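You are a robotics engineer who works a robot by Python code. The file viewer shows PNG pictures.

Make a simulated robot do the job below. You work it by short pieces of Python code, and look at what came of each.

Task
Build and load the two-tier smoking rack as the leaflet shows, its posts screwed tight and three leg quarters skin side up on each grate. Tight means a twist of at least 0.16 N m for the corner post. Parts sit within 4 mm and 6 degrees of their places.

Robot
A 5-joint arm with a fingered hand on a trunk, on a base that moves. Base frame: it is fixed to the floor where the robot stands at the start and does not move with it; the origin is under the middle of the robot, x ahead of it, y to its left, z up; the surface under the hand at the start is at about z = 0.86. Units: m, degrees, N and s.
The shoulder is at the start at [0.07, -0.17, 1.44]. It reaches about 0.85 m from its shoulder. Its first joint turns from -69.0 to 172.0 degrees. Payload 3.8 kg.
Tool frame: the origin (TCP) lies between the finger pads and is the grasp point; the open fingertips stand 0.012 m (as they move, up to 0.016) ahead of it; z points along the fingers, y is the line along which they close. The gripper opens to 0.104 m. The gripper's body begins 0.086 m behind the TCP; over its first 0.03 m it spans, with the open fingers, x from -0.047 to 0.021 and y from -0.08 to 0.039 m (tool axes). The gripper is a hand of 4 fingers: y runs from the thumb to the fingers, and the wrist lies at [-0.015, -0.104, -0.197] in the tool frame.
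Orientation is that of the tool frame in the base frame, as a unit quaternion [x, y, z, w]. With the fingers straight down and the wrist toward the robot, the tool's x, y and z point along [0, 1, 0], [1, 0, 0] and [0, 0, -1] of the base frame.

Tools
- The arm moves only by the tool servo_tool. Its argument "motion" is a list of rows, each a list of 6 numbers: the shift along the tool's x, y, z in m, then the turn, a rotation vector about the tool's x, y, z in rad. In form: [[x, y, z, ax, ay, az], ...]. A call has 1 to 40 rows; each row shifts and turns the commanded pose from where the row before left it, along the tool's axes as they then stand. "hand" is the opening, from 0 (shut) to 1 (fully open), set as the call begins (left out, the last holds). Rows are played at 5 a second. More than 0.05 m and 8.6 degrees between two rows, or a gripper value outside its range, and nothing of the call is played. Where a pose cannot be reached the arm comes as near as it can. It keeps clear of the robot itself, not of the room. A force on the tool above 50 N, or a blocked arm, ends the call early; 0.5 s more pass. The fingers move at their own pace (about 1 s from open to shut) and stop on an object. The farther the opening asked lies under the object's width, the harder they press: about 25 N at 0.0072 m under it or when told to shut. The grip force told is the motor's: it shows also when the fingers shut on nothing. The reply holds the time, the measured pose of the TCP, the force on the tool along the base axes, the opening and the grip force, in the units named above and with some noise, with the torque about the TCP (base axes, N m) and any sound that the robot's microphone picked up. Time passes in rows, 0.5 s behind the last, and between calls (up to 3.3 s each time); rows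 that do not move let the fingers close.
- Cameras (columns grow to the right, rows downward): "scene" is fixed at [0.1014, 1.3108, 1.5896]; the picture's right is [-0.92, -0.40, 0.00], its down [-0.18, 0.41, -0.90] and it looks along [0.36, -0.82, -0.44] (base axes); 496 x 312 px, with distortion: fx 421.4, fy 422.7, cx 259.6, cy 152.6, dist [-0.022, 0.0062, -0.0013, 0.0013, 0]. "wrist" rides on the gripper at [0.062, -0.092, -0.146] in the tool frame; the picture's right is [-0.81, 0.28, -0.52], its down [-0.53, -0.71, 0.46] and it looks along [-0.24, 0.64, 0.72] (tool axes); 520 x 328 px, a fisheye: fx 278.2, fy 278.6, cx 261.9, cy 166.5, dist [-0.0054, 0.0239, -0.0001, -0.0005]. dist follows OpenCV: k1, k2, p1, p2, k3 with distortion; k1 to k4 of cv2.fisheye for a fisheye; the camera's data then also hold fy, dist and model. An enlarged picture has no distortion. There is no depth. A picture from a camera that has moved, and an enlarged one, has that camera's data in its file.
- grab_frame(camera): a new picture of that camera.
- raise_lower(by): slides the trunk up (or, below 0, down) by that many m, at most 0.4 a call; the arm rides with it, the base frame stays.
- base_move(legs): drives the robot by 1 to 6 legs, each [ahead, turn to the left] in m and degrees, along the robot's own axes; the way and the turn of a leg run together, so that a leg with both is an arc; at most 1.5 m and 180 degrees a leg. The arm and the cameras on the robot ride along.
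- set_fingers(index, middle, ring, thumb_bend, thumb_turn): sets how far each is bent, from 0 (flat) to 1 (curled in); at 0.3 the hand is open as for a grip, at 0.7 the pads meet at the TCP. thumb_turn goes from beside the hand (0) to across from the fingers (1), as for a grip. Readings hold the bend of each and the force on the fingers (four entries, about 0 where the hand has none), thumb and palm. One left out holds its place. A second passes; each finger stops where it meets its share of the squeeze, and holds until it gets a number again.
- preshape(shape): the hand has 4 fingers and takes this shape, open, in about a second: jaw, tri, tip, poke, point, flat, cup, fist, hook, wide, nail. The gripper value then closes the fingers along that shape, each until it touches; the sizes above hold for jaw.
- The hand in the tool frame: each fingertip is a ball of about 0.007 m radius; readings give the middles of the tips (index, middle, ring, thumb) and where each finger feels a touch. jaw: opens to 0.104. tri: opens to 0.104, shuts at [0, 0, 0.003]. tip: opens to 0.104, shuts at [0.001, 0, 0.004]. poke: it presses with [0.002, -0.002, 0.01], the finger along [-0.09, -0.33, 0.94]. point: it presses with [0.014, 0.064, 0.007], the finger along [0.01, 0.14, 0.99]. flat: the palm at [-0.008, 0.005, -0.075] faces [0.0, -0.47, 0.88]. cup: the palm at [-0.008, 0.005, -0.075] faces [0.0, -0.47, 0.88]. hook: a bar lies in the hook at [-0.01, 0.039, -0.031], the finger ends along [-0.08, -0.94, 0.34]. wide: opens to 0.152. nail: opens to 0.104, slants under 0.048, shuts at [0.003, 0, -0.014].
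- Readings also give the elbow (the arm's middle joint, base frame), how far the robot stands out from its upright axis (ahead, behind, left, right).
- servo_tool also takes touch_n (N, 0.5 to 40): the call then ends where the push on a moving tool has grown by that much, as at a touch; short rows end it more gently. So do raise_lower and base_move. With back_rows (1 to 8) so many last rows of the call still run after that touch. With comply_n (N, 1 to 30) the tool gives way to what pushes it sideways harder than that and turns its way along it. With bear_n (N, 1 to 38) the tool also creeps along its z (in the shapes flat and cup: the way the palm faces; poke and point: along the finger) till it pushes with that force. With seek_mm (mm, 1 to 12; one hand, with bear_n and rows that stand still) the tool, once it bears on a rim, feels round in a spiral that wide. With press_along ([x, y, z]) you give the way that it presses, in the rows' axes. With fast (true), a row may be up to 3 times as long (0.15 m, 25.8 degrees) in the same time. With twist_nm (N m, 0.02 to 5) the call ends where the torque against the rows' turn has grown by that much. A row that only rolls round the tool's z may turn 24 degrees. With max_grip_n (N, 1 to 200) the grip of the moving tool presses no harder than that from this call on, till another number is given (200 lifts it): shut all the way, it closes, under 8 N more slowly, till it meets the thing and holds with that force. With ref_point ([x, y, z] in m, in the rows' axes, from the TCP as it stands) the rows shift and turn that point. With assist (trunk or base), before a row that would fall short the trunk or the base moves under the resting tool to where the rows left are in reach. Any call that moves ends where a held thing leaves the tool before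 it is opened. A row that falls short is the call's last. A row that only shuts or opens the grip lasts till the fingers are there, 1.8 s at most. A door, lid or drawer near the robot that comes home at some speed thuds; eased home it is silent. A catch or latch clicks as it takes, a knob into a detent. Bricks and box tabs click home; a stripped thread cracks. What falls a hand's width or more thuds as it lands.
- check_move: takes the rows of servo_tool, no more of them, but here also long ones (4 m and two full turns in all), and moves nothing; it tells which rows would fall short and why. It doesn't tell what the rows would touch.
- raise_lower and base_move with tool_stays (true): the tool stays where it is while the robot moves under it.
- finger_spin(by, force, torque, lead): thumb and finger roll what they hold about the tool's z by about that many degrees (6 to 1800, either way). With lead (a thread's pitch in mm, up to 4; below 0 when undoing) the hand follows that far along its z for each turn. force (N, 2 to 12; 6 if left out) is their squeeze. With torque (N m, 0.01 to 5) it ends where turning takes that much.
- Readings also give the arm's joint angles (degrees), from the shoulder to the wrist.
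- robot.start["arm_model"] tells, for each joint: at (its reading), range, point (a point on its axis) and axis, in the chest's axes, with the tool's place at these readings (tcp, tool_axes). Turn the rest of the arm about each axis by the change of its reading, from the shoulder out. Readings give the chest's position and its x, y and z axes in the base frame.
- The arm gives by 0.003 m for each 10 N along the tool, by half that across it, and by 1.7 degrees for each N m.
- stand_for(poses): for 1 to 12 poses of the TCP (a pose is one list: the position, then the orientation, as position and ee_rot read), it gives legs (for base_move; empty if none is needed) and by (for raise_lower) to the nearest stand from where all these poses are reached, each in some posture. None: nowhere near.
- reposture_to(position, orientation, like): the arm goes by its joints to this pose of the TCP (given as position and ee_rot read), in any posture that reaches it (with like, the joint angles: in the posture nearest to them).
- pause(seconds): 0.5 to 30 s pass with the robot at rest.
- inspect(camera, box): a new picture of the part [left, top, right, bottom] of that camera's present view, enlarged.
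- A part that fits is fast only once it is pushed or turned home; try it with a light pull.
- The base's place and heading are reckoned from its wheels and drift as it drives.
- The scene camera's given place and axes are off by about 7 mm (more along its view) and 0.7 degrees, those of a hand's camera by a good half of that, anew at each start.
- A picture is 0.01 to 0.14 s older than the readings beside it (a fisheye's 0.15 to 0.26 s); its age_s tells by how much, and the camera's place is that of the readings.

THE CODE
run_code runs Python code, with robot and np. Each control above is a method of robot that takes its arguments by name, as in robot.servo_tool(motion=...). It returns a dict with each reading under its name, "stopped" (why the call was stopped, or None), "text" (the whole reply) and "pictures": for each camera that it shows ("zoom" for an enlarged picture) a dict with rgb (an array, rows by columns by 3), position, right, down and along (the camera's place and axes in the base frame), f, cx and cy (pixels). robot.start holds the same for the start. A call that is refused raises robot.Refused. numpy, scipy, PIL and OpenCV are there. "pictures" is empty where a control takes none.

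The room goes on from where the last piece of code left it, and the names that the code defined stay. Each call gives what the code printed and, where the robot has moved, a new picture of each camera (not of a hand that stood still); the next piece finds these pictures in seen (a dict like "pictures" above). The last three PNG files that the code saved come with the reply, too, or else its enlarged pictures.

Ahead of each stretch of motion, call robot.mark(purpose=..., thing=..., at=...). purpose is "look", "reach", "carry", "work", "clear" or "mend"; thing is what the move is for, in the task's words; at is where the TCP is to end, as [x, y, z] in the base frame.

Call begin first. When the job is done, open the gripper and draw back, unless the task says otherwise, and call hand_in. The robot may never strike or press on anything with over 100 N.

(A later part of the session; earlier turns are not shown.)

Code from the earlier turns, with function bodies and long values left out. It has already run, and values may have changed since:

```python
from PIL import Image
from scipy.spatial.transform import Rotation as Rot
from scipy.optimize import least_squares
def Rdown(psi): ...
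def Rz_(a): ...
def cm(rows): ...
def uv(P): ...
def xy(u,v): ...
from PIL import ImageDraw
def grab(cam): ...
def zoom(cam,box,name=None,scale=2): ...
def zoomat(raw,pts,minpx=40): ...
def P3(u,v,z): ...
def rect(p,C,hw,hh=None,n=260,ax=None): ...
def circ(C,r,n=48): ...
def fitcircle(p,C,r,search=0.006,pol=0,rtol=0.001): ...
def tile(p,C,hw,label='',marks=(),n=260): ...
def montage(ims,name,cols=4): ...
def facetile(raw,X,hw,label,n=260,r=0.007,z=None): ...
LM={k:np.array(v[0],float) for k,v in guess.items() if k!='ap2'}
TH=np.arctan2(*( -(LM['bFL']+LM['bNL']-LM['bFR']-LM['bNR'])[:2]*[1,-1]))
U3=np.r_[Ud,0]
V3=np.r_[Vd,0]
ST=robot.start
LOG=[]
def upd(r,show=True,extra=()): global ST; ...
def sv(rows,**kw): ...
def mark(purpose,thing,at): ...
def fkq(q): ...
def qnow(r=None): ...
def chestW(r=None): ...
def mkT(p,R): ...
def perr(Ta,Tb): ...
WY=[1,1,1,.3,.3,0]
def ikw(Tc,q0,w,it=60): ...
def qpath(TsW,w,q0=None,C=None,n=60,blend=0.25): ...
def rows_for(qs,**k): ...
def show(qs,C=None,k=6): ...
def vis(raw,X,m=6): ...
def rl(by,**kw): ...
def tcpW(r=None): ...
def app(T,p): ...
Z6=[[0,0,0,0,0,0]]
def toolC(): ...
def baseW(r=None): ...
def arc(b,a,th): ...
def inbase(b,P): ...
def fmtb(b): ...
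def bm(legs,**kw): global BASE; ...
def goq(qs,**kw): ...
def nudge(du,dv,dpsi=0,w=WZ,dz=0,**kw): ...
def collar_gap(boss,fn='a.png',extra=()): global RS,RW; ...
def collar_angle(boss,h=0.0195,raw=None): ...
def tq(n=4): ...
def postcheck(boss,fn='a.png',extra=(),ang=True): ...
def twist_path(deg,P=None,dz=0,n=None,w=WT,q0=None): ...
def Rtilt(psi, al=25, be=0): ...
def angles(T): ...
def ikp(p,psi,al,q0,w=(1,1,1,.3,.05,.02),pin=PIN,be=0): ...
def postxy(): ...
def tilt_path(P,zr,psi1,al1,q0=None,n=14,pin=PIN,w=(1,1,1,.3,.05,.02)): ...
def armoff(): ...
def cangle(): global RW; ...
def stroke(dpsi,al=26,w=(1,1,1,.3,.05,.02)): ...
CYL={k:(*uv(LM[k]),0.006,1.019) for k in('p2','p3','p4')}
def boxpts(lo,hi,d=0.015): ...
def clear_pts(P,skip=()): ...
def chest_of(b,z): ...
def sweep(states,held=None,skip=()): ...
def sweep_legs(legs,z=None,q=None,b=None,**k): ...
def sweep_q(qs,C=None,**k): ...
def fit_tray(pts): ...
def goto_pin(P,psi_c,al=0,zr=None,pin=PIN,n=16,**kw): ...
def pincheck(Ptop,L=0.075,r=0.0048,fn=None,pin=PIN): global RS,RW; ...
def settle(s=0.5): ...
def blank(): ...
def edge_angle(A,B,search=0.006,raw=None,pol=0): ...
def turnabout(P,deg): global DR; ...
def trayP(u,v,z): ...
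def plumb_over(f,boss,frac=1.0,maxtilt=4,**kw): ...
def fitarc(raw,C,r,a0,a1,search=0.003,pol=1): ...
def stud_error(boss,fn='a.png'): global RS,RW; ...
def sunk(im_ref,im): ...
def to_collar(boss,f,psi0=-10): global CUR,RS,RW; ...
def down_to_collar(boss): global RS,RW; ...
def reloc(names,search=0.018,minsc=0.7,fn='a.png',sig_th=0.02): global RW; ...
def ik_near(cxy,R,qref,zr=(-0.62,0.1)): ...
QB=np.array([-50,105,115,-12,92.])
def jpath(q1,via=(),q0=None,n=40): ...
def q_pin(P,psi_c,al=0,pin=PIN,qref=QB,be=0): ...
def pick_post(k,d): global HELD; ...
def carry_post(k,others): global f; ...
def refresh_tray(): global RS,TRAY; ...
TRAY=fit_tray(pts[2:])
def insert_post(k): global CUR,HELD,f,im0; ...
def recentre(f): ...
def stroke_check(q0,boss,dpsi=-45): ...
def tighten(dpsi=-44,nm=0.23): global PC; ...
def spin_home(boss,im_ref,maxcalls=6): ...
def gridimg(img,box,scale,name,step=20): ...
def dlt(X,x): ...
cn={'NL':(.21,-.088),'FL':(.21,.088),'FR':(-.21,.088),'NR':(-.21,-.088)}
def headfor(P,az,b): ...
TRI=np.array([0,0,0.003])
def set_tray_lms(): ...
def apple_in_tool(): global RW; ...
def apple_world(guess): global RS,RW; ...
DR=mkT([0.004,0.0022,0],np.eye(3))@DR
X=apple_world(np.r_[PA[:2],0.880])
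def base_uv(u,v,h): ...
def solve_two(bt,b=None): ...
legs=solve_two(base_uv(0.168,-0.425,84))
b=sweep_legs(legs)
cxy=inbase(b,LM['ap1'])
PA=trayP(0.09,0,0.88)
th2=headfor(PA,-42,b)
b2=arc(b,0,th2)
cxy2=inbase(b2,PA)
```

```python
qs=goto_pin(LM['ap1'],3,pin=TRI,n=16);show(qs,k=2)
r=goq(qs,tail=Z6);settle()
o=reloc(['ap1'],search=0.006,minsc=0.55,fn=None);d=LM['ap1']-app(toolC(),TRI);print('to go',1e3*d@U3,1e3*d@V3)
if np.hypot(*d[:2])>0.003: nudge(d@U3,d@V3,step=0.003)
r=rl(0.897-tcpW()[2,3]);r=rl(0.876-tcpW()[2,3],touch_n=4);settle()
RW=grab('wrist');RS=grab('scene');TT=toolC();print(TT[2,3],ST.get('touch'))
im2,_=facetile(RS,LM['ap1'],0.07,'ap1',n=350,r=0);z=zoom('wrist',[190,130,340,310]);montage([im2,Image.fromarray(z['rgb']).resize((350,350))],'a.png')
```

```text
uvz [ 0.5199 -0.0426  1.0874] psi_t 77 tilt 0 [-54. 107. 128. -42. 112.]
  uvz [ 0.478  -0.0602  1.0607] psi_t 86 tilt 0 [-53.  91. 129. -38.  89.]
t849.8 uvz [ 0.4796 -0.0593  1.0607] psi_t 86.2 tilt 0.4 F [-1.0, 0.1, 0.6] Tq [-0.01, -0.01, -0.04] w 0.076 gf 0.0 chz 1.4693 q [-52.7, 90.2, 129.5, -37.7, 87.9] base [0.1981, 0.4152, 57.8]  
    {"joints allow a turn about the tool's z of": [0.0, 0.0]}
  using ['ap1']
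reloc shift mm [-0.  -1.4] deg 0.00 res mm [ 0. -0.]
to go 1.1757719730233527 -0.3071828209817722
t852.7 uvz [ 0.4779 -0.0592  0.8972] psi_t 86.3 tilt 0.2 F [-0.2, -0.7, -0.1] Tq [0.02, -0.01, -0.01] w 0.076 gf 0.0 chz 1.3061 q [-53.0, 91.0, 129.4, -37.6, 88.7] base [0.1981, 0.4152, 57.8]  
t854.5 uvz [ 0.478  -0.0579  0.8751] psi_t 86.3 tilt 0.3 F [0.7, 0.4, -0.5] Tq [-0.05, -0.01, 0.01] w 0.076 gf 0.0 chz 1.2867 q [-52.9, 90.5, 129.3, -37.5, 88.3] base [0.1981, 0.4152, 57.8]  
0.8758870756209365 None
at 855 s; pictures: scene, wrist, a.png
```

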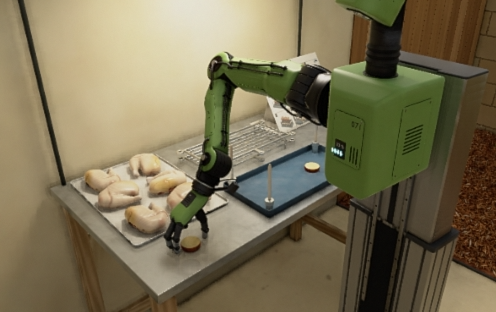

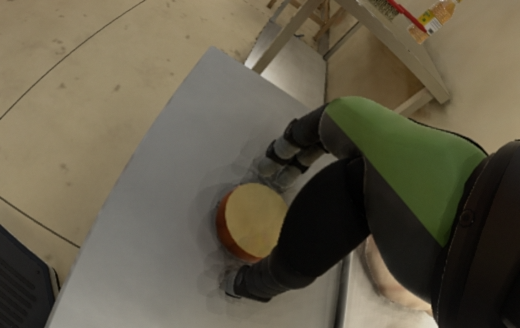

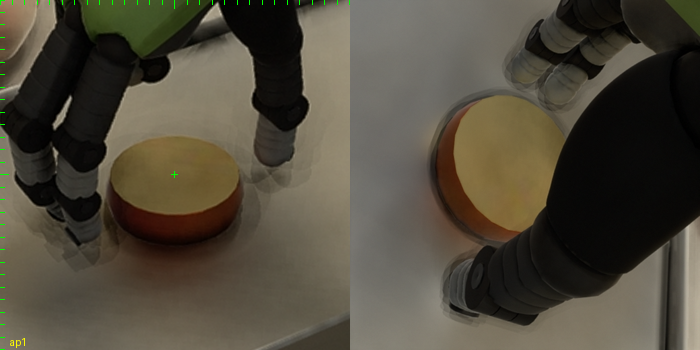

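```python
r=sv(Z6*3,hand=0.4,max_grip_n=8);print(r['finger forces'])
if r['finger forces'][4]>3:
    mark('carry','apple half',PA)
    r=rl(1.483-ST['chest position'][2]);settle();AP,im=apple_in_tool();im.save('b.png')
    th2=headfor(PA,-42,baseW());S=[(chest_of(arc(baseW(),0,th2*t),1.483),qnow()) for t in np.linspace(0,1,20)]
    if sweep(S,held=circ(np.zeros(3),0.028)+[0,0,0.016])>0.015 and ST['finger forces'][4]>3:
        r=bm([[0,th2*1.01]]);settle()
        o=reloc(['cNL','cFL','cNR','cFR','tab','gNL','gFL','gNR','apR'],search=0.022,minsc=0.55)
```

```text
t856.7 uvz [ 0.4779 -0.0578  0.8752] psi_t 86.3 tilt 0.3 F [0.5, -0.3, -0.1] Tq [0.02, 0.0, 0.0] w 0.0468 gf 7.9 chz 1.2869 q [-52.9, 90.5, 129.3, -37.5, 88.2] base [0.1981, 0.4152, 57.8]  
    {'mean force': [0.13, -0.1, 0.07], 'touch': [[0.0074, 0.0251, 0.0032], [-0.0068, 0.0245, 0.0038], None, [-0.0012, -0.0288, 0.0033]], "joints allow a turn about the tool's z of": [0.0, 0.0]}
[3.9, 3.9, 0.1, 0.1, 7.6, 0.0]
t859.5 uvz [ 0.4767 -0.059   1.0709] psi_t 86.1 tilt 0.1 F [-0.5, -0.3, -0.7] Tq [0.0, -0.01, 0.0] w 0.0459 gf 8.2 chz 1.4794 q [-53.0, 90.7, 129.5, -37.7, 88.5] base [0.1981, 0.4152, 57.8]  
    {'touch': [[0.0066, 0.0248, 0.0044], [-0.0071, 0.0235, 0.0041], None, [0.0002, -0.0291, 0.0033]]}
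  apple in tool [ 0.0008 -0.0005 -0.0003] 0.0256 0.51
  clearance [('held', 'PFL', 0.029), ('hand', 'PFL', 0.032), ('hand', 'PNL', 0.072), ('held', 'PNL', 0.102)]
t863.1 uvz [0.0706 0.0331 1.0721] psi_t 33.9 tilt 0.2 F [-0.1, 0.6, -0.2] Tq [0.01, -0.01, 0.0] w 0.0459 gf 8.0 chz 1.4801 q [-52.9, 90.8, 129.5, -37.7, 88.5] base [0.1991, 0.4175, 5.2]  
    {'touch': [[0.0067, 0.0257, 0.004], [-0.0067, 0.0254, 0.0041], None, [-0.0003, -0.0285, 0.0027]]}
uv [ 0.1826 -0.4271] head_t 31.0
  using ['cNL', 'cFL', 'gNL', 'gFL']
reloc shift mm [ 0.1 -7.9] deg -0.38 res mm [ 0.7 -0.2  0.  -0.3  0.1  0.2 -0.8  0.3]
at 864 s; pictures: scene, wrist, b.png, a.png
```

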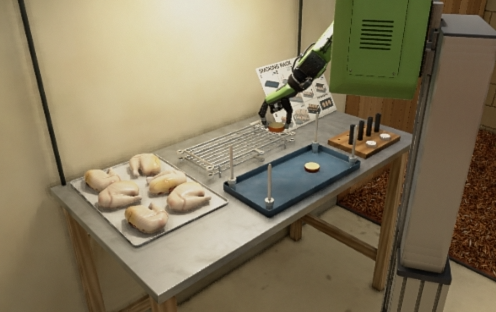

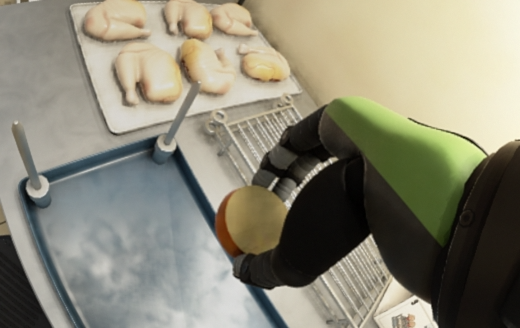

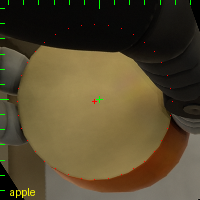

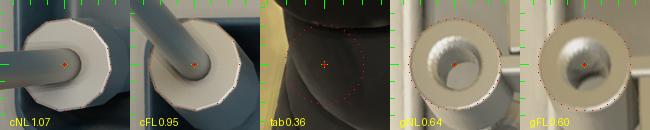

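```python
MEAT={'c1':(0.525,0.09),'c2':(0.372,0.118),'c3':(0.523,0.266),'c4':(0.374,0.229),'c5':(0.523,0.392),'c6':(0.361,0.393)};SNAP={k:[] for k in MEAT}
def snap_meat(raw,keys=None):
    for k in keys or MEAT:
        C=P3(*MEAT[k],0.885)
        if vis(raw,C,5):
            z=zoomat(raw,np.vstack([circ(C-[0,0,0.02],0.095),circ(C+[0,0,0.03],0.07)]));z['D']=DR.copy();SNAP[k].append(z)
snap_meat(RW);RS=grab('scene');snap_meat(RS)
qs=goto_pin(PA,15,pin=AP,n=16);show(qs,k=2);c=sweep_q(qs)
r=goq(qs,tail=Z6);settle()
o=reloc(['cNL','cFL','tab','gNL','gFL','apR'],search=0.005,minsc=0.6);snap_meat(RW)
d=PA-app(toolC(),AP);print('to go',1e3*d@U3,1e3*d@V3)
if np.hypot(*d[:2])>0.0018: nudge(d@U3,d@V3,step=0.003)
r=rl(0.893-tcpW()[2,3]);settle()
X=apple_world(app(tcpW(),AP))
```

```text
uvz [0.0665 0.0348 1.0716] psi_t 34 tilt 0 [-53.  91. 130. -38.  88.]
  uvz [0.0932 0.0008 1.0821] psi_t 46 tilt 0 [-54.  92. 134. -35.  80.]
  clearance [('hand', 'PFL', 0.074), ('hand', 'PNL', 0.124), ('hand', 'tab', 0.147), ('hand', 'grates', 0.151)]
t864.8 uvz [0.0917 0.0006 1.0831] psi_t 45.4 tilt 0.2 F [0.3, -0.3, 0.4] Tq [0.0, 0.0, 0.03] w 0.046 gf 8.2 chz 1.4801 q [-53.5, 91.5, 134.4, -35.7, 79.7] base [0.1991, 0.4175, 5.2]  
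    {'touch': [[0.0067, 0.0248, 0.0049], [-0.0064, 0.0248, 0.0034], None, [0.0, -0.0299, 0.003]], "joints allow a turn about the tool's z of": [0.0, 0.0]}
  using ['cNL', 'cFL']
reloc shift mm [-2.4  0.3] deg 0.12 res mm [ 0. -0. -0.  0.]
to go 0.6851838065325612 0.24342561062479642
t867.8 uvz [ 0.0913 -0.0005  0.8924] psi_t 45.7 tilt 0.2 F [0.1, -0.2, -1.4] Tq [0.02, 0.03, 0.0] w 0.046 gf 8.1 chz 1.2894 q [-53.6, 92.3, 134.4, -35.6, 80.2] base [0.1991, 0.4175, 5.2]  
    {'touch': [[0.0069, 0.0243, 0.0044], [-0.0069, 0.0252, 0.0037], None, [0.0003, -0.029, 0.0037]]}
   wrist [-0.9  0.3] 0.48
   scene [-2.   2.2] 0.34
  apple - place mm [-0.8  0.4] z 0.8930 [0.0006, 0.0006]
at 868 s; pictures: scene, wrist, a.png, b.png
```

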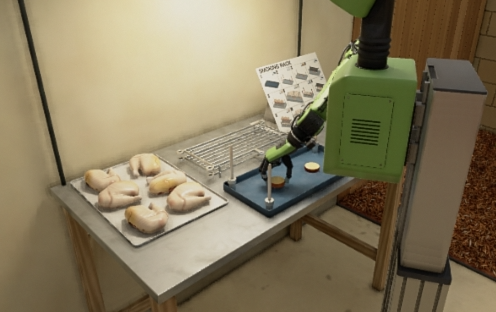

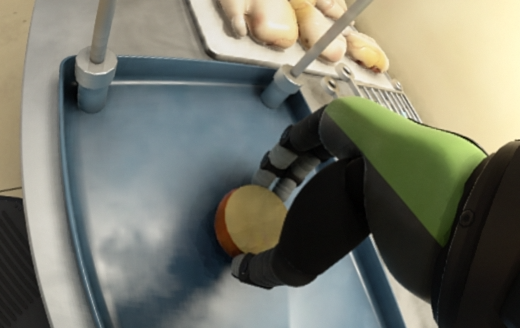

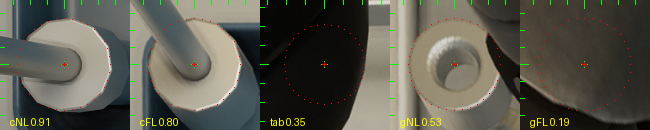

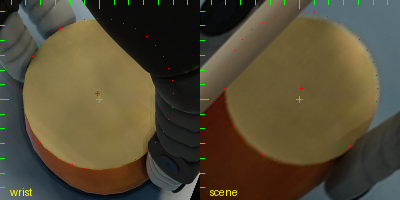

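```python
r=rl(-0.022,touch_n=2.0)
mark('clear','apple half',PA+[0,0,0.2])
r=sv(Z6*2,hand=0.7)
r=rl(1.478-ST['chest position'][2]);settle()
o=reloc(['cNL','cFL','tab','gNL','gFL'],search=0.005,minsc=0.55,fn=None)
X=apple_world(np.r_[PA[:2],0.8805]);LM['apL']=X.copy();CYL['apL']=(*uv(X),0.028,0.881)
print(fmtb(baseW()))
RS=grab('scene');im,_=facetile(RS,LM['gNL']-[0,0,0.025],0.045,'gNL',n=600,r=0);im.save('a.png')
```

```text
t870.0 uvz [0.0907 0.0003 0.8799] psi_t 45.7 tilt 0.2 F [0.3, -0.9, 0.3] Tq [-0.01, 0.01, 0.02] w 0.0467 gf 8.3 chz 1.2784 q [-53.8, 92.1, 134.2, -35.4, 80.1] base [0.1991, 0.4175, 5.2] STOP: the force on the tool changed by as much as was asked; the commanded pose is now the measured one
    {'touch': [[0.0068, 0.0244, 0.0044], [-0.0069, 0.0249, 0.0041], None, [-0.0015, -0.0288, 0.0026]]}
t871.7 uvz [0.0908 0.0001 0.8803] psi_t 45.7 tilt 0.2 F [-0.2, 0.8, 0.6] Tq [0.0, 0.01, 0.0] w 0.0737 gf 0.0 chz 1.2784 q [-53.7, 92.2, 134.3, -35.4, 80.1] base [0.1991, 0.4175, 5.2]  
    {'mean force': [0.05, -0.09, -0.2], "joints allow a turn about the tool's z of": [0.0, 0.0]}
t874.6 uvz [ 0.0899 -0.0006  1.0786] psi_t 45.7 tilt 0.2 F [-0.1, -0.3, -0.1] Tq [-0.02, -0.02, -0.01] w 0.0738 gf 0.0 chz 1.4777 q [-53.8, 92.3, 134.2, -35.4, 80.2] base [0.1991, 0.4175, 5.2]  
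  using ['cNL', 'cFL']
reloc shift mm [1.  1.5] deg -0.04 res mm [ 0.2 -0.1 -0.2  0.1]
   wrist [-1.3  0.1] 1.05
   scene [-2.1  0.3] 0.75
  apple - place mm [-1.4 -0.2] z 0.8810 [0.0002, 0.0002]
uv [ 0.1783 -0.4254] head_t 30.7
at 875 s; pictures: scene, wrist, b.png, a.png
```

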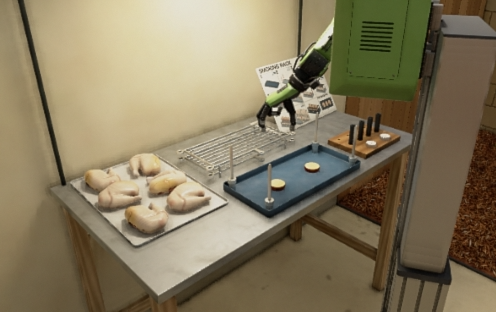

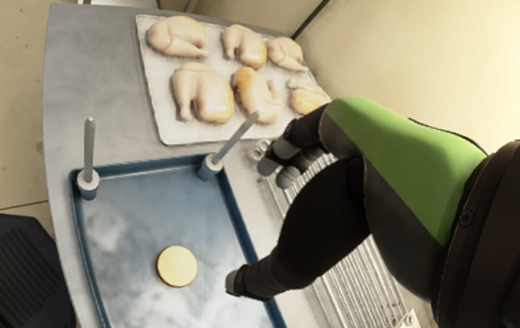

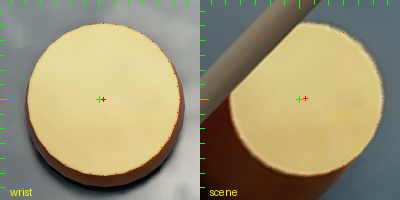

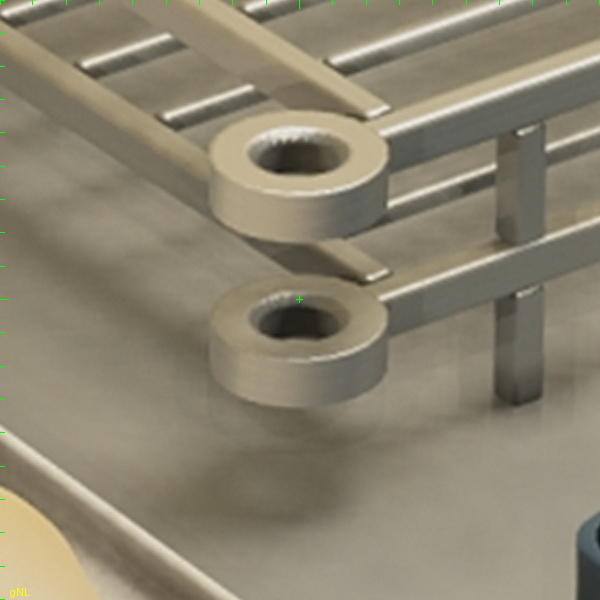

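```python
def rigid(pts,m):
    def at(x,k): c,s=np.cos(x[2]),np.sin(x[2]);u,v=m[k];return xy(x[0]+c*u+s*v,x[1]-s*u+c*v)
    s=least_squares(lambda x:np.concatenate([at(x,k)-p[:2] for k,p in pts]),np.zeros(3));return s.x,s.fun
GM=dict(cn);GM['tab']=(0,-0.125)
GR,res=rigid([(k,LM['g'+k]) for k in cn]+[('tab',LM['tab'])],GM);print(GR[:2],np.degrees(GR[2]),res*1e3,LM['gNL'][2])
def frameP(F,u,v,z): c,s=np.cos(F[2]),np.sin(F[2]);return P3(F[0]+c*u+s*v,F[1]-s*u+c*v,z)
GOFF=(0.007,-0.011)   # TCP on the grate
def Tgrate(F,z): return mkT(frameP(F,*GOFF,z),Rdown(np.degrees(F[2]+TH)))
QA=np.array([20,0,70,-55,0.])
WR=[1,1,1,.02,.3,.3]
b0=baseW()
for h in (0,1,2,2.5,3,4):
    b=np.r_[b0[:2],TH+np.radians(h)];C=chest_of(b,1.395);out=[]
    for F,z in((GR,0.915),(GR,1.07),(TRAY,1.07),(TRAY,0.915)):
        q,e=ikw(np.linalg.inv(C)@Tgrate(F,z),QA,WR);out.append((np.round(q).astype(int).tolist(),round(float(np.degrees(e[3])),2)))
    print(h,out)
```

```text
[0.0213 0.2791] 1.5853183541609457 [-0.0619 -0.1175  0.0811 -0.1646  0.1926  0.0027  0.0155 -0.0099 -0.2273  0.2893] 0.9169209184445025
0 [([39, 0, 49, -51, -2], 0.73), ([43, 0, 74, -80, -2], 0.66), ([3, 2, 140, -106, -1], 2.7), ([-12, 2, 119, -70, 0], 1.98)]
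1 [([38, 1, 51, -52, -1], 1.14), ([42, 1, 75, -80, -1], 1.24), ([2, 4, 141, -107, 1], 3.34), ([-12, 3, 119, -70, 2], 2.19)]
2 [([37, 1, 52, -53, -1], 1.56), ([42, 2, 76, -81, -1], 1.83), ([2, 5, 142, -107, 2], 3.97), ([-13, 4, 120, -70, 3], 2.39)]
2.5 [([37, 2, 53, -53, 0], 1.78), ([42, 2, 76, -81, -1], 2.13), ([2, 6, 142, -107, 3], 4.28), ([-13, 5, 120, -70, 4], 2.48)]
3 [([37, 2, 54, -53, 0], 2.0), ([41, 3, 77, -81, -1], 2.43), ([1, 6, 142, -107, 3], 4.6), ([-13, 6, 120, -70, 5], 2.57)]
4 [([36, 3, 55, -54, 1], 2.44), ([41, 4, 78, -82, 0], 3.05), ([1, 8, 143, -107, 4], 5.23), ([-14, 7, 121, -70, 7], 2.75)]
at 875 s; pictures: none, as the robot has not moved
```

```python
def rolls(b,cz=1.395,F0=None,zs=((0,0.915),(1,1.06),(1,0.915))):
    C=chest_of(b,cz);out=[];Q=[]
    for i,z in zs:
        q,e=ikw(np.linalg.inv(C)@Tgrate((F0 if F0 is not None else GR,TRAY)[i],z),QA,WR);out.append(np.degrees(e[3]));Q.append(q)
    return np.array(out),np.array(Q)
s=least_squares(lambda x:rolls(base_uv(x[0],-0.435,x[1]))[0],[0.165,0],x_scale=[0.01,1],diff_step=1e-3);print(s.x,s.fun)
BG=base_uv(s.x[0],-0.435,s.x[1]);print(rolls(BG)[1].round())
def solve_legs2(bt,b=None):
    b=baseW() if b is None else b;dth=np.degrees(bt[2]-b[2])
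    s=least_squares(lambda x:arc(arc(b,x[0],dth),x[1],0)[:2]-bt[:2],[0,0]);return [[s.x[0],dth],[s.x[1],0]]
legs=solve_legs2(BG);b=sweep_legs(legs)
C=chest_of(b,1.478);qh,e=ikw(np.linalg.inv(C)@Tgrate(GR,1.015),QA,WR);print(qh.round(),e)
qv,e=ikw(np.linalg.inv(C)@mkT(P3(0.0,0.14,1.10),Rdown(np.degrees(TH)-2)),QA,WY);print(qv.round())
qs=jpath(qh,via=[qv]);show(qs,C,k=10);sweep_q(qs,C)
```

```text
[0.1571 1.966 ] [-0.3592  0.2862 -0.1326]
[[  40.   -0.   47.  -50.    1.]
 [   2.    1.  139. -104.    2.]
 [ -11.    1.  118.  -70.    2.]]
  legs [[-0.085, -28.757], [0.071, 0.0]] -> uv [ 0.1571 -0.435 ] head_t 2.0 base/column clear [0.2049 0.2449]
  clearance [('hand', 'PNR', 0.051), ('hand', 'PFL', 0.076), ('hand', 'PNL', 0.123), ('hand', 'PFR', 0.124)]
[ 40.  -0.  52. -54.   1.] [-0.      0.      0.     -0.0063 -0.     -0.    ]
[ 19.   3. 104. -86.   4.]
  uvz [-0.1227 -0.1031  1.0805] psi_t 17 tilt 0 [-54.  92. 134. -36.  80.]
  uvz [-0.1826 -0.0614  1.0928] psi_t 3 tilt 15 [-41.  72. 133. -53.  63.]
  uvz [-0.2003 -0.0465  1.0853] psi_t -8 tilt 18 [-29.  53. 131. -66.  47.]
  uvz [-0.1647 -0.019   1.0646] psi_t -14 tilt 14 [-15.  33. 126. -77.  31.]
  uvz [-0.1106  0.0196  1.0586] psi_t -13 tilt 8 [ -4.  20. 121. -82.  20.]
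  uvz [-0.0547  0.0665  1.0678] psi_t -8 tilt 3 [  6.  10. 115. -85.  11.]
  uvz [-0.0059  0.1255  1.0928] psi_t -3 tilt 0 [ 17.   3. 106. -86.   5.]
  uvz [0.0085 0.173  1.1044] psi_t -1 tilt 0 [ 25.   2.  96. -84.   3.]
  uvz [0.02   0.2248 1.0787] psi_t 1 tilt 0 [ 32.   1.  79. -73.   1.]
  uvz [0.028  0.2679 1.015 ] psi_t 2 tilt 0 [ 40.  -0.  52. -54.   1.]
  clearance [('hand', 'PNR', 0.029), ('hand', 'PFR', 0.034), ('hand', 'grates', 0.085), ('hand', 'tab', 0.089)]
at 875 s; pictures: none, as the robot has not moved
```

```python
mark('reach','grate',frameP(GR,*GOFF,0.915))
r=upd(robot.preshape(shape='jaw'),show=False)
r=bm(legs);settle()
o=reloc(['cNL','cFL','cFR','cNR','tab','gNL','apR','apL'],search=0.015,minsc=0.6);print(fmtb(baseW()),rolls(baseW())[0])
C=chestW();qh,e=ikw(np.linalg.inv(C)@Tgrate(GR,1.015),QA,WR);print(qh.round(),np.degrees(e[3:]))
qv,e=ikw(np.linalg.inv(C)@mkT(P3(0.0,0.14,1.115),Rdown(np.degrees(TH)-2)),QA,WY)
qs=jpath(qh,via=[np.array([-14,42,130,-76,38.]),qv]);show(qs,C,k=8);c=sweep_q(qs,C);rows=rows_for(qs,step=0.035,ang=7,dq=11);print(len(rows),cm(rows))
```

```text
t879.4 uvz [-0.1228 -0.105   1.0797] psi_t 16.8 tilt 0.3 F [-0.4, 0.2, 0.7] Tq [-0.06, -0.03, 0.02] w 0.0953 gf 0.1 chz 1.478 q [-53.7, 92.3, 134.4, -35.6, 80.3] base [0.1825, 0.4014, -23.7]  
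uv [ 0.1573 -0.4362] head_t 2.0
  using ['cNL', 'tab', 'gNL', 'apR', 'apL']
reloc shift mm [-4.1 -3.6] deg -0.45 res mm [-0.2  0.2 -0.1  0.1  0.6  0.1 -0.1 -0.1 -0.3 -0.3]
uv [ 0.1567 -0.4365] head_t 1.5 [-0.5597 -0.035  -0.2714]
[ 40.  -0.  51. -54.   0.] [-0.5771 -0.     -0.0018]
  uvz [-0.1251 -0.1071  1.0793] psi_t 16 tilt 0 [-54.  92. 134. -36.  80.]
  uvz [-0.1838 -0.0576  1.1014] psi_t 4 tilt 15 [-41.  76. 134. -52.  66.]
  uvz [-0.2124 -0.0274  1.1134] psi_t -9 tilt 21 [-25.  56. 132. -68.  50.]
  uvz [-0.1855  0.007   1.1165] psi_t -14 tilt 18 [-12.  39. 129. -77.  35.]
  uvz [-0.0847  0.0764  1.1066] psi_t -11 tilt 7 [  7.  15. 119. -86.  14.]
  uvz [-0.0011  0.1374  1.1148] psi_t -2 tilt 0 [ 21.   2. 105. -89.   4.]
  uvz [0.0177 0.2126 1.0963] psi_t 0 tilt 1 [ 32.   0.  83. -79.   1.]
  uvz [0.028  0.2679 1.015 ] psi_t 2 tilt 1 [ 40.  -0.  51. -54.   0.]
  clearance [('hand', 'PNR', 0.047), ('hand', 'PFR', 0.082), ('hand', 'grates', 0.085), ('hand', 'tab', 0.089)]
20 every row is in reach
fingertips at the last pose, as now bent (base frame): [[0.821, -0.034, 1.012], [0.814, -0.049, 1.011], [0.807, -0.065, 1.015], [0.71, 0.008, 1.014]]
at 894 s; pictures: scene, wrist, a.png
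```

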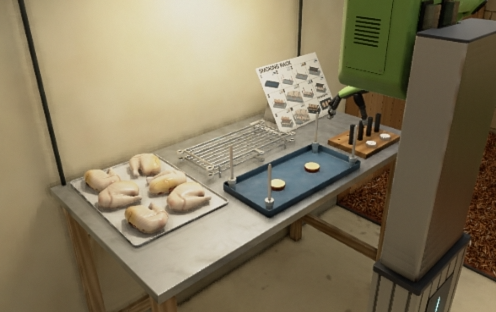

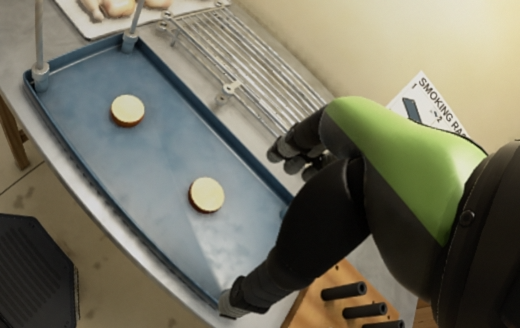

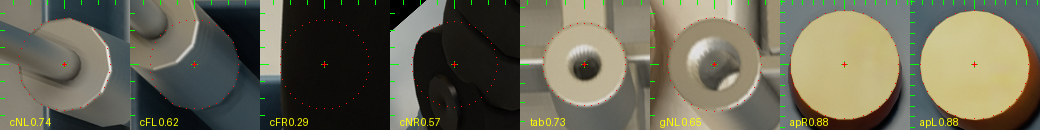

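```python
r=sv(rows+Z6,hand=0.69,max_grip_n=200);settle();print(ST['fingertips'])
o=reloc(['gNL','gFL','tab','cFL','gNR'],search=0.008,minsc=0.5)
zg=zoom('wrist',[60,0,330,328]);zg['D']=DR.copy()
c_,s_=np.cos(GR[2]),np.sin(GR[2]);GU=c_*U3-s_*V3;GV=s_*U3+c_*V3
im=Image.fromarray(rect(zg,frameP(GR,0.06,0,0.9149),0.11,0.11,n=880,ax=(-GU,-GV)));d=ImageDraw.Draw(im)
for k in range(-4,5): d.line([0,439.5+k*88,30,439.5+k*88],fill=(255,0,0));d.line([430,439.5+k*88,450,439.5+k*88],fill=(255,0,0))
im.save('b.png')
```

```text
t900.9 uvz [0.0264 0.2681 1.0154] psi_t 1.3 tilt 0.5 F [0.6, 0.2, -0.1] Tq [-0.01, -0.01, 0.0] w 0.0722 gf 0.1 chz 1.4768 q [40.5, -0.3, 50.1, -53.8, 0.4] base [0.1824, 0.4014, -23.7]  
    {"joints allow a turn about the tool's z of": [0.0, 0.0]}
[[0.0064, 0.0433, 0.0034], [-0.0111, 0.043, 0.0034], [-0.0282, 0.0424, -0.0005], [0.0006, -0.0443, 0.0034]]
  using ['gFL']
reloc shift mm [-0.6 -0.8] deg 0.00 res mm [0. 0.]
at 901 s; pictures: scene, wrist, a.png, b.png
```

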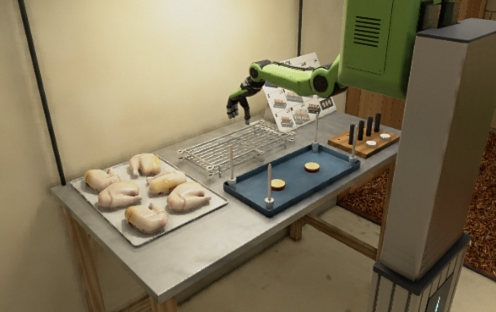

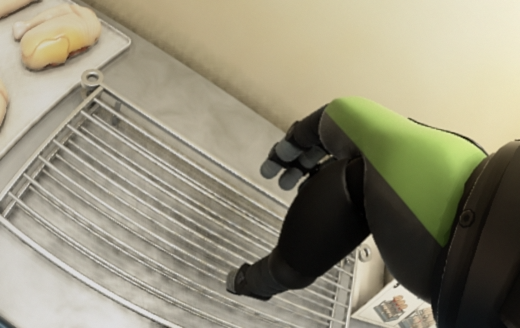

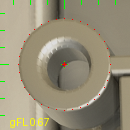

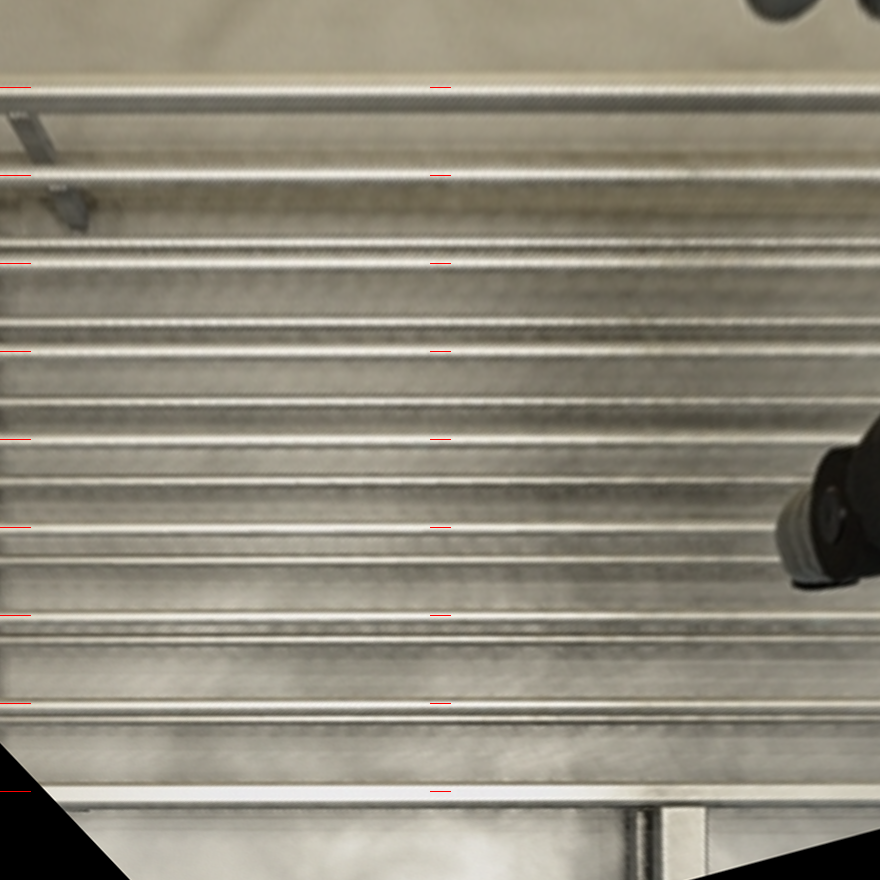

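```python
snap_meat(RW,['c6'])
r=rl(0.934-tcpW()[2,3]);settle()
def bars_view(F,zb,name='b.png',extra=()):
    global RW,RS
    RW=grab('wrist');RS=grab('scene');zg=zoom('wrist',[120,60,320,328])
    c_,s_=np.cos(F[2]),np.sin(F[2]);GU=c_*U3-s_*V3;GV=s_*U3+c_*V3
    img=rect(zg,frameP(F,0.065,0,zb),0.04,0.08,n=320,ax=(-GU,-GV));im=Image.fromarray(img);d=ImageDraw.Draw(im)
    for k in range(-3,4): d.line([0,319.5+k*88,20,319.5+k*88],fill=(255,0,0));d.line([150,319.5+k*88,170,319.5+k*88],fill=(255,0,0))
    im2,_=facetile(RS,toolC()[:3,3],0.08,'scene',n=640,r=0);montage([im,im2]+list(extra),name)
bars_view(GR,0.9149)
e=perr(toolC(),Tgrate(GR,toolC()[2,3]));print('to go',1e3*e[:3]@U3,1e3*e[:3]@V3,np.degrees(e[3:]))
```

```text
t902.9 uvz [0.0239 0.2663 0.9338] psi_t 1.3 tilt 0.5 F [0.6, -1.0, 0.3] Tq [0.03, 0.01, 0.0] w 0.0722 gf 0.0 chz 1.3963 q [40.4, -0.3, 50.4, -53.9, 0.4] base [0.1824, 0.4014, -23.7]  
to go 4.134231214155826 0.8963875425757718 [-0.4759  0.0766  0.0879]
at 903 s; pictures: scene, wrist, b.png
```

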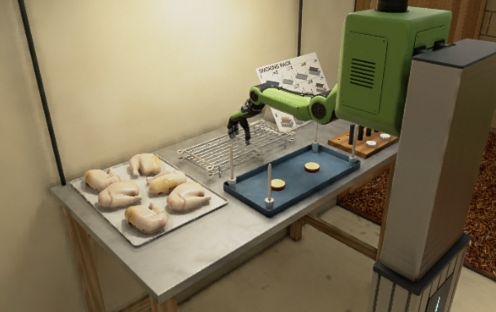

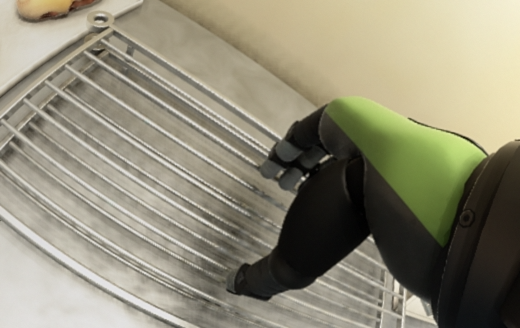

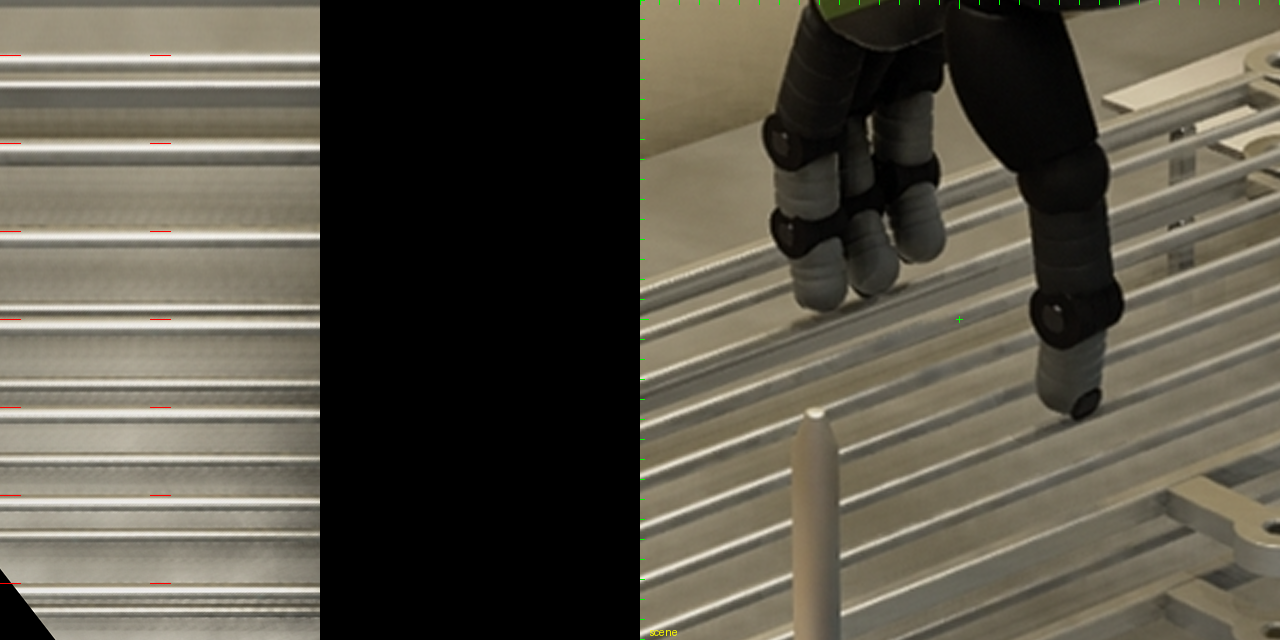

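```python
o=reloc(['gFL'],search=0.005,minsc=0.4,fn='a.png')
def Tmodel(): return chestW()@fkq(qnow())
def corrected(Tt):
    """target for the joint model so that the camera-based tool pose comes to Tt"""
    e=perr(toolC(),Tt);M=Tmodel();return mkT(M[:3,3]+e[:3],Rot.from_rotvec(e[3:]).as_matrix()@M[:3,:3])
e=perr(toolC(),Tgrate(GR,0.9145));print('to go',1e3*e[:3]@U3,1e3*e[:3]@V3,1e3*e[2],np.degrees(e[3:]))
T1=corrected(Tgrate(GR,0.927));T2=corrected(Tgrate(GR,0.9145))
qs=qpath([T1,T2],WR,n=20)
r=goq(qs,step=0.004,touch_n=5,tail=Z6);settle();print(ST.get('touch'),ST['finger forces'],ST['mean force'])
bars_view(GR,0.9149);print(uv(toolC()[:2,3])-uv(frameP(GR,*GOFF,0)),toolC()[2,3])
```

```text
using ['gFL']
reloc shift mm [ 1.6 -0.1] deg 0.00 res mm [-0.  0.]
to go 3.595745904790529 -0.6555854267884272 -19.521264545854788 [-0.4759  0.0766  0.0879]
t905.6 uvz [0.0274 0.2684 0.9175] psi_t 1.5 tilt 0.8 F [-2.3, 1.5, 2.8] Tq [-0.08, -0.11, -0.06] w 0.0715 gf 0.0 chz 1.3962 q [40.8, -0.5, 46.3, -49.7, 0.4] base [0.1824, 0.4014, -23.7] STOP: stopped in row 8: the force on the tool changed by as much as was asked; the commanded pose now lies on the row's line, as far along as the tool got
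    {'touch': [None, [-0.0115, 0.0519, 0.0023], None, None], "joints allow a turn about the tool's z of": [0.0, 0.0], 'stopped in row 8': "the force on the tool changed by as much as was asked; the commanded pose now lies on the row's line, as far along as the tool got"}
[None, [-0.0106, 0.0526, 0.0021], None, None] [0.0, 4.6, 0.0, 0.0, 0.1, 0.0] [-3.15, 1.7, 2.89]
[0.0003 0.0013] 0.9183428562047516
at 906 s; pictures: scene, wrist, a.png, b.png
```

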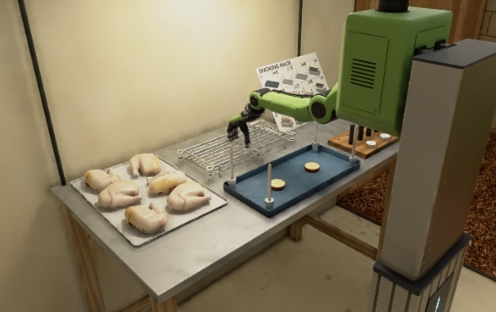

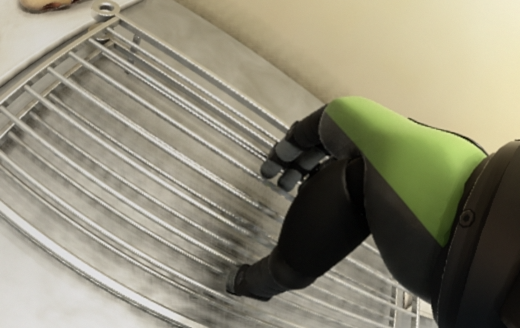

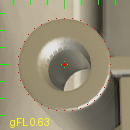

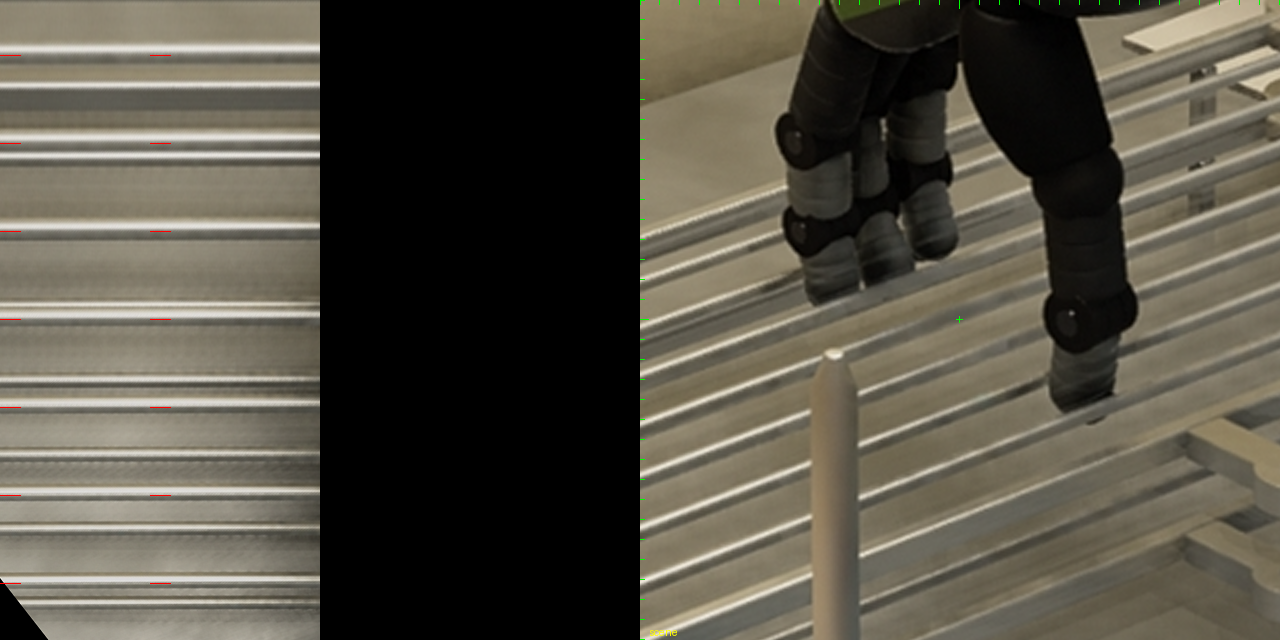

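```python
r=nudge(0,-0.0005,dz=-0.0035,w=WR,step=0.0012,hand=0.65,tail=Z6);print(r['finger forces'],r['fingertips'])
if abs(r['force'][2])<8:
    r=sv(Z6*3,hand=0,max_grip_n=25);print(r['finger forces'],r['fingertips'])
settle();bars_view(GR,0.9149);print(uv(toolC()[:2,3])-uv(frameP(GR,*GOFF,0)),toolC()[2,3],ST['mean force'])
```

```text
t907.9 uvz [0.0281 0.2694 0.9154] psi_t 1.6 tilt 1.0 F [-1.2, 0.6, 4.5] Tq [-0.07, -0.11, 0.0] w 0.0658 gf 0.8 chz 1.3962 q [40.7, -0.5, 46.0, -49.1, 0.4] base [0.1824, 0.4014, -23.7]  
    {'touch': [None, [-0.0105, 0.045, 0.0025], None, [0.0, -0.0368, 0.0031]], "joints allow a turn about the tool's z of": [0.0, 0.0]}
[0.2, 4.9, 0.0, 0.0, 1.6, 0.0] [[0.0067, 0.04, 0.0037], [-0.0112, 0.0392, 0.0044], [-0.0283, 0.0398, 0.0], [-0.0005, -0.0429, 0.0026]]
t908.9 uvz [0.0282 0.2689 0.9152] psi_t 1.7 tilt 0.8 F [-1.8, -0.1, 4.7] Tq [-0.04, 0.02, 0.06] w 0.0607 gf 25.1 chz 1.3962 q [40.7, -0.6, 45.9, -49.2, 0.3] base [0.1824, 0.4014, -23.7]  
    {'mean force': [-2.06, 0.79, 4.0], 'touch': [[0.0058, 0.0338, 0.0045], [-0.0118, 0.0349, 0.0045], [-0.0276, 0.0344, 0.0004], [0.0005, -0.0366, 0.0031]], "joints allow a turn about the tool's z of": [0.0, 0.0]}
[12.7, 8.5, 3.1, 0.0, 25.9, 0.0] [[0.0059, 0.0382, 0.0041], [-0.0109, 0.0379, 0.0035], [-0.0279, 0.0385, 0.0003], [-0.0005, -0.0412, 0.0032]]
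[-0.001   0.0011] 0.9166925453795506 [-2.09, 0.17, 3.85]
at 909 s; pictures: scene, wrist, b.png
```

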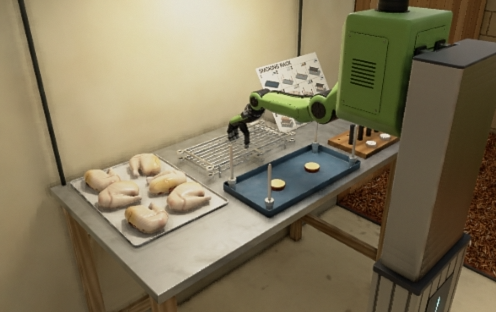

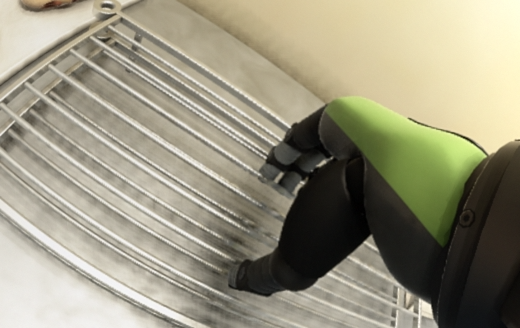

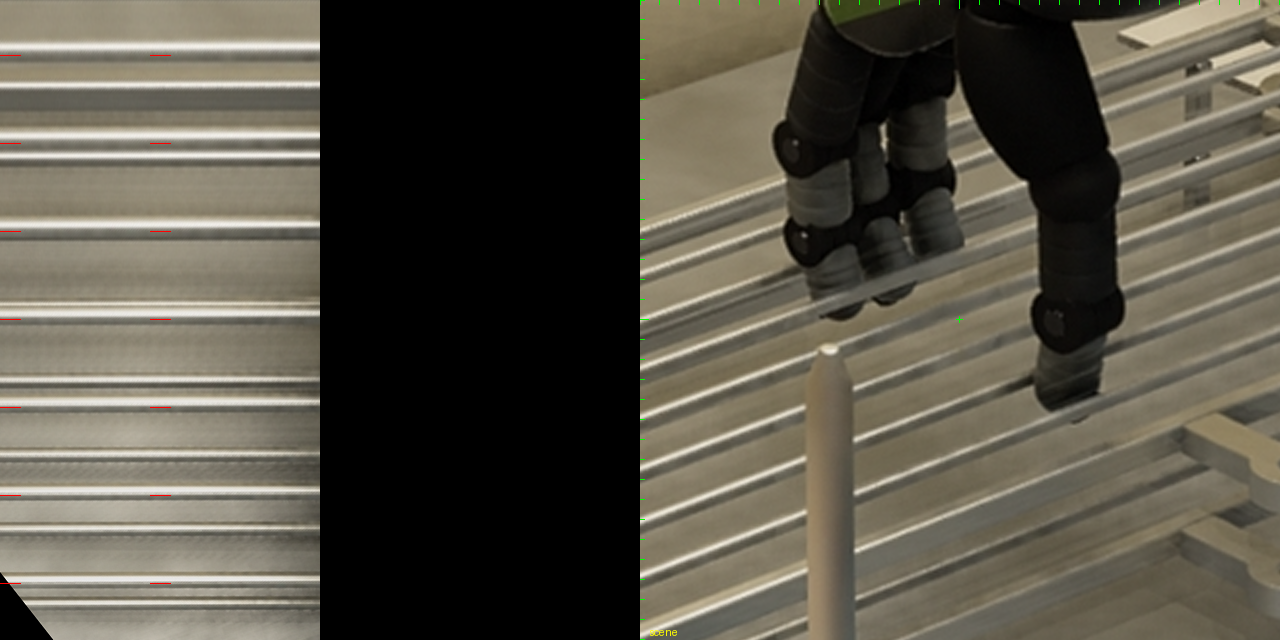

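```python
mark('carry','grate',frameP(TRAY,*GOFF,0.915))
GRIP0=np.linalg.inv(toolC())@mkT(frameP(GR,0,0,LM['gNL'][2]),Rz_(GR[2]+TH))   # grate frame (x = depth, y = left) in the tool
r=nudge(0,0,dz=0.03,w=WR,step=0.008,tail=Z6*2);settle();print(ST['finger forces'],ST['mean force'],tq(2))
def gpts(G): return {k:app(G,[v,u,0]) for k,(u,v) in GM.items()}
def see_rings(G,keys=('NL','FL','NR','FR','tab'),fn='a.png',search=0.008,raws=None):
    global RS,RW
    RS=grab('scene');RW=grab('wrist');P=gpts(G);ims=[];out=[]
    for raw in raws or (RS,RW):
        for k in keys:
            if not vis(raw,P[k],8): continue
            r=0.011 if k=='tab' else 0.0132;z=zoomat(raw,circ(P[k],r+search+0.005),minpx=30);Cn,rn,sc=fitcircle(z,P[k],r,search=search,rtol=0.0002)
            ims.append(tile(z,P[k],0.022,'%s %s %.2f'%(raw['cam'][0],k,sc),[(Cn,rn)],n=176));out.append((raw,k,Cn,sc));print('  ',raw['cam'],k,np.round(1e3*(uv(Cn)-uv(P[k])),1),round(sc,2))
    if fn: montage(ims,fn,6)
    return out
out=see_rings(toolC()@GRIP0,search=0.012)
```

```text
t911.3 uvz [0.0278 0.2703 0.9479] psi_t 1.6 tilt 0.9 F [-0.2, 0.1, -0.6] Tq [0.01, 0.0, -0.01] w 0.0183 gf 0.1 chz 1.3959 q [39.8, -0.5, 54.1, -56.3, 0.5] base [0.1824, 0.4014, -23.7] STOP: stopped in row 8: the held thing left the tool; the commanded pose is now the measured one
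    {'mean force': [0.04, -0.5, -0.21], "joints allow a turn about the tool's z of": [0.0, 0.0], 'stopped in row 8': 'the held thing left the tool; the commanded pose is now the measured one'}
[0.0, 0.0, 0.0, 0.1, 0.0, 0.0] [-0.11, 0.23, -0.05] [ 0.295  0.025 -0.015  0.01   0.    -0.015]
   scene NL [-7.1  8. ] 0.53
   scene FL [-6.9 -5.8] 0.26
   scene NR [2.3 2.9] 0.58
   scene FR [  7.7 -12.1] 0.42
   scene tab [3.3 9.5] 0.3
   wrist FL [-11.3 -10.1] 0.39
   wrist FR [-10.7   6.5] 0.13
at 913 s; pictures: scene, wrist, a.png
```

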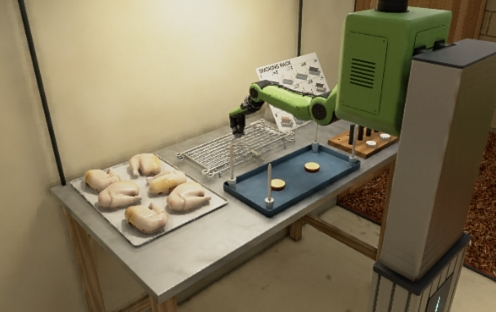

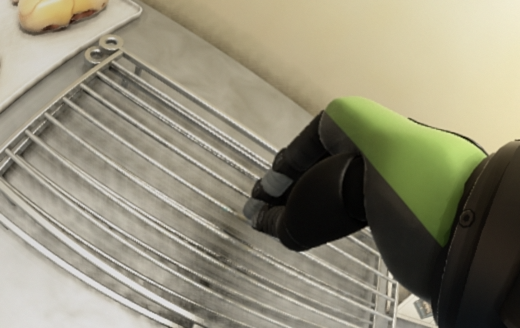

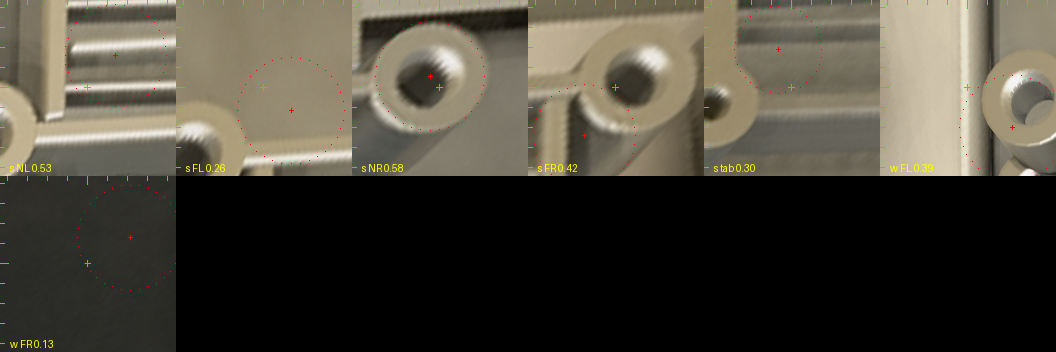

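```python
print(LOG[-4]['text'][-400:])
z=zoom('scene',[170,110,300,190],'a.png',2.5);pg2=z
z=zoom('wrist',[0,10,200,210],'b.png',1.5)
```

```text
allow a turn about the tool's z of: [0.0, 0.0]
trunk travel left (down, up): [-0.849, 0.091]
robot x, y, heading: [0.1824, 0.4014, -23.7]
stands out: [0.758, 0.272, 0.309, 0.309]
chest position: [0.1811, 0.4012, 1.3959]
chest axes: [[0.9166, -0.3998, 0.0003], [0.3998, 0.9166, 0.0001], [-0.0003, 0.0001, 1.0]]
stopped in row 8: the held thing left the tool; the commanded pose is now the measured one
at 913 s; pictures: a.png, b.png
```

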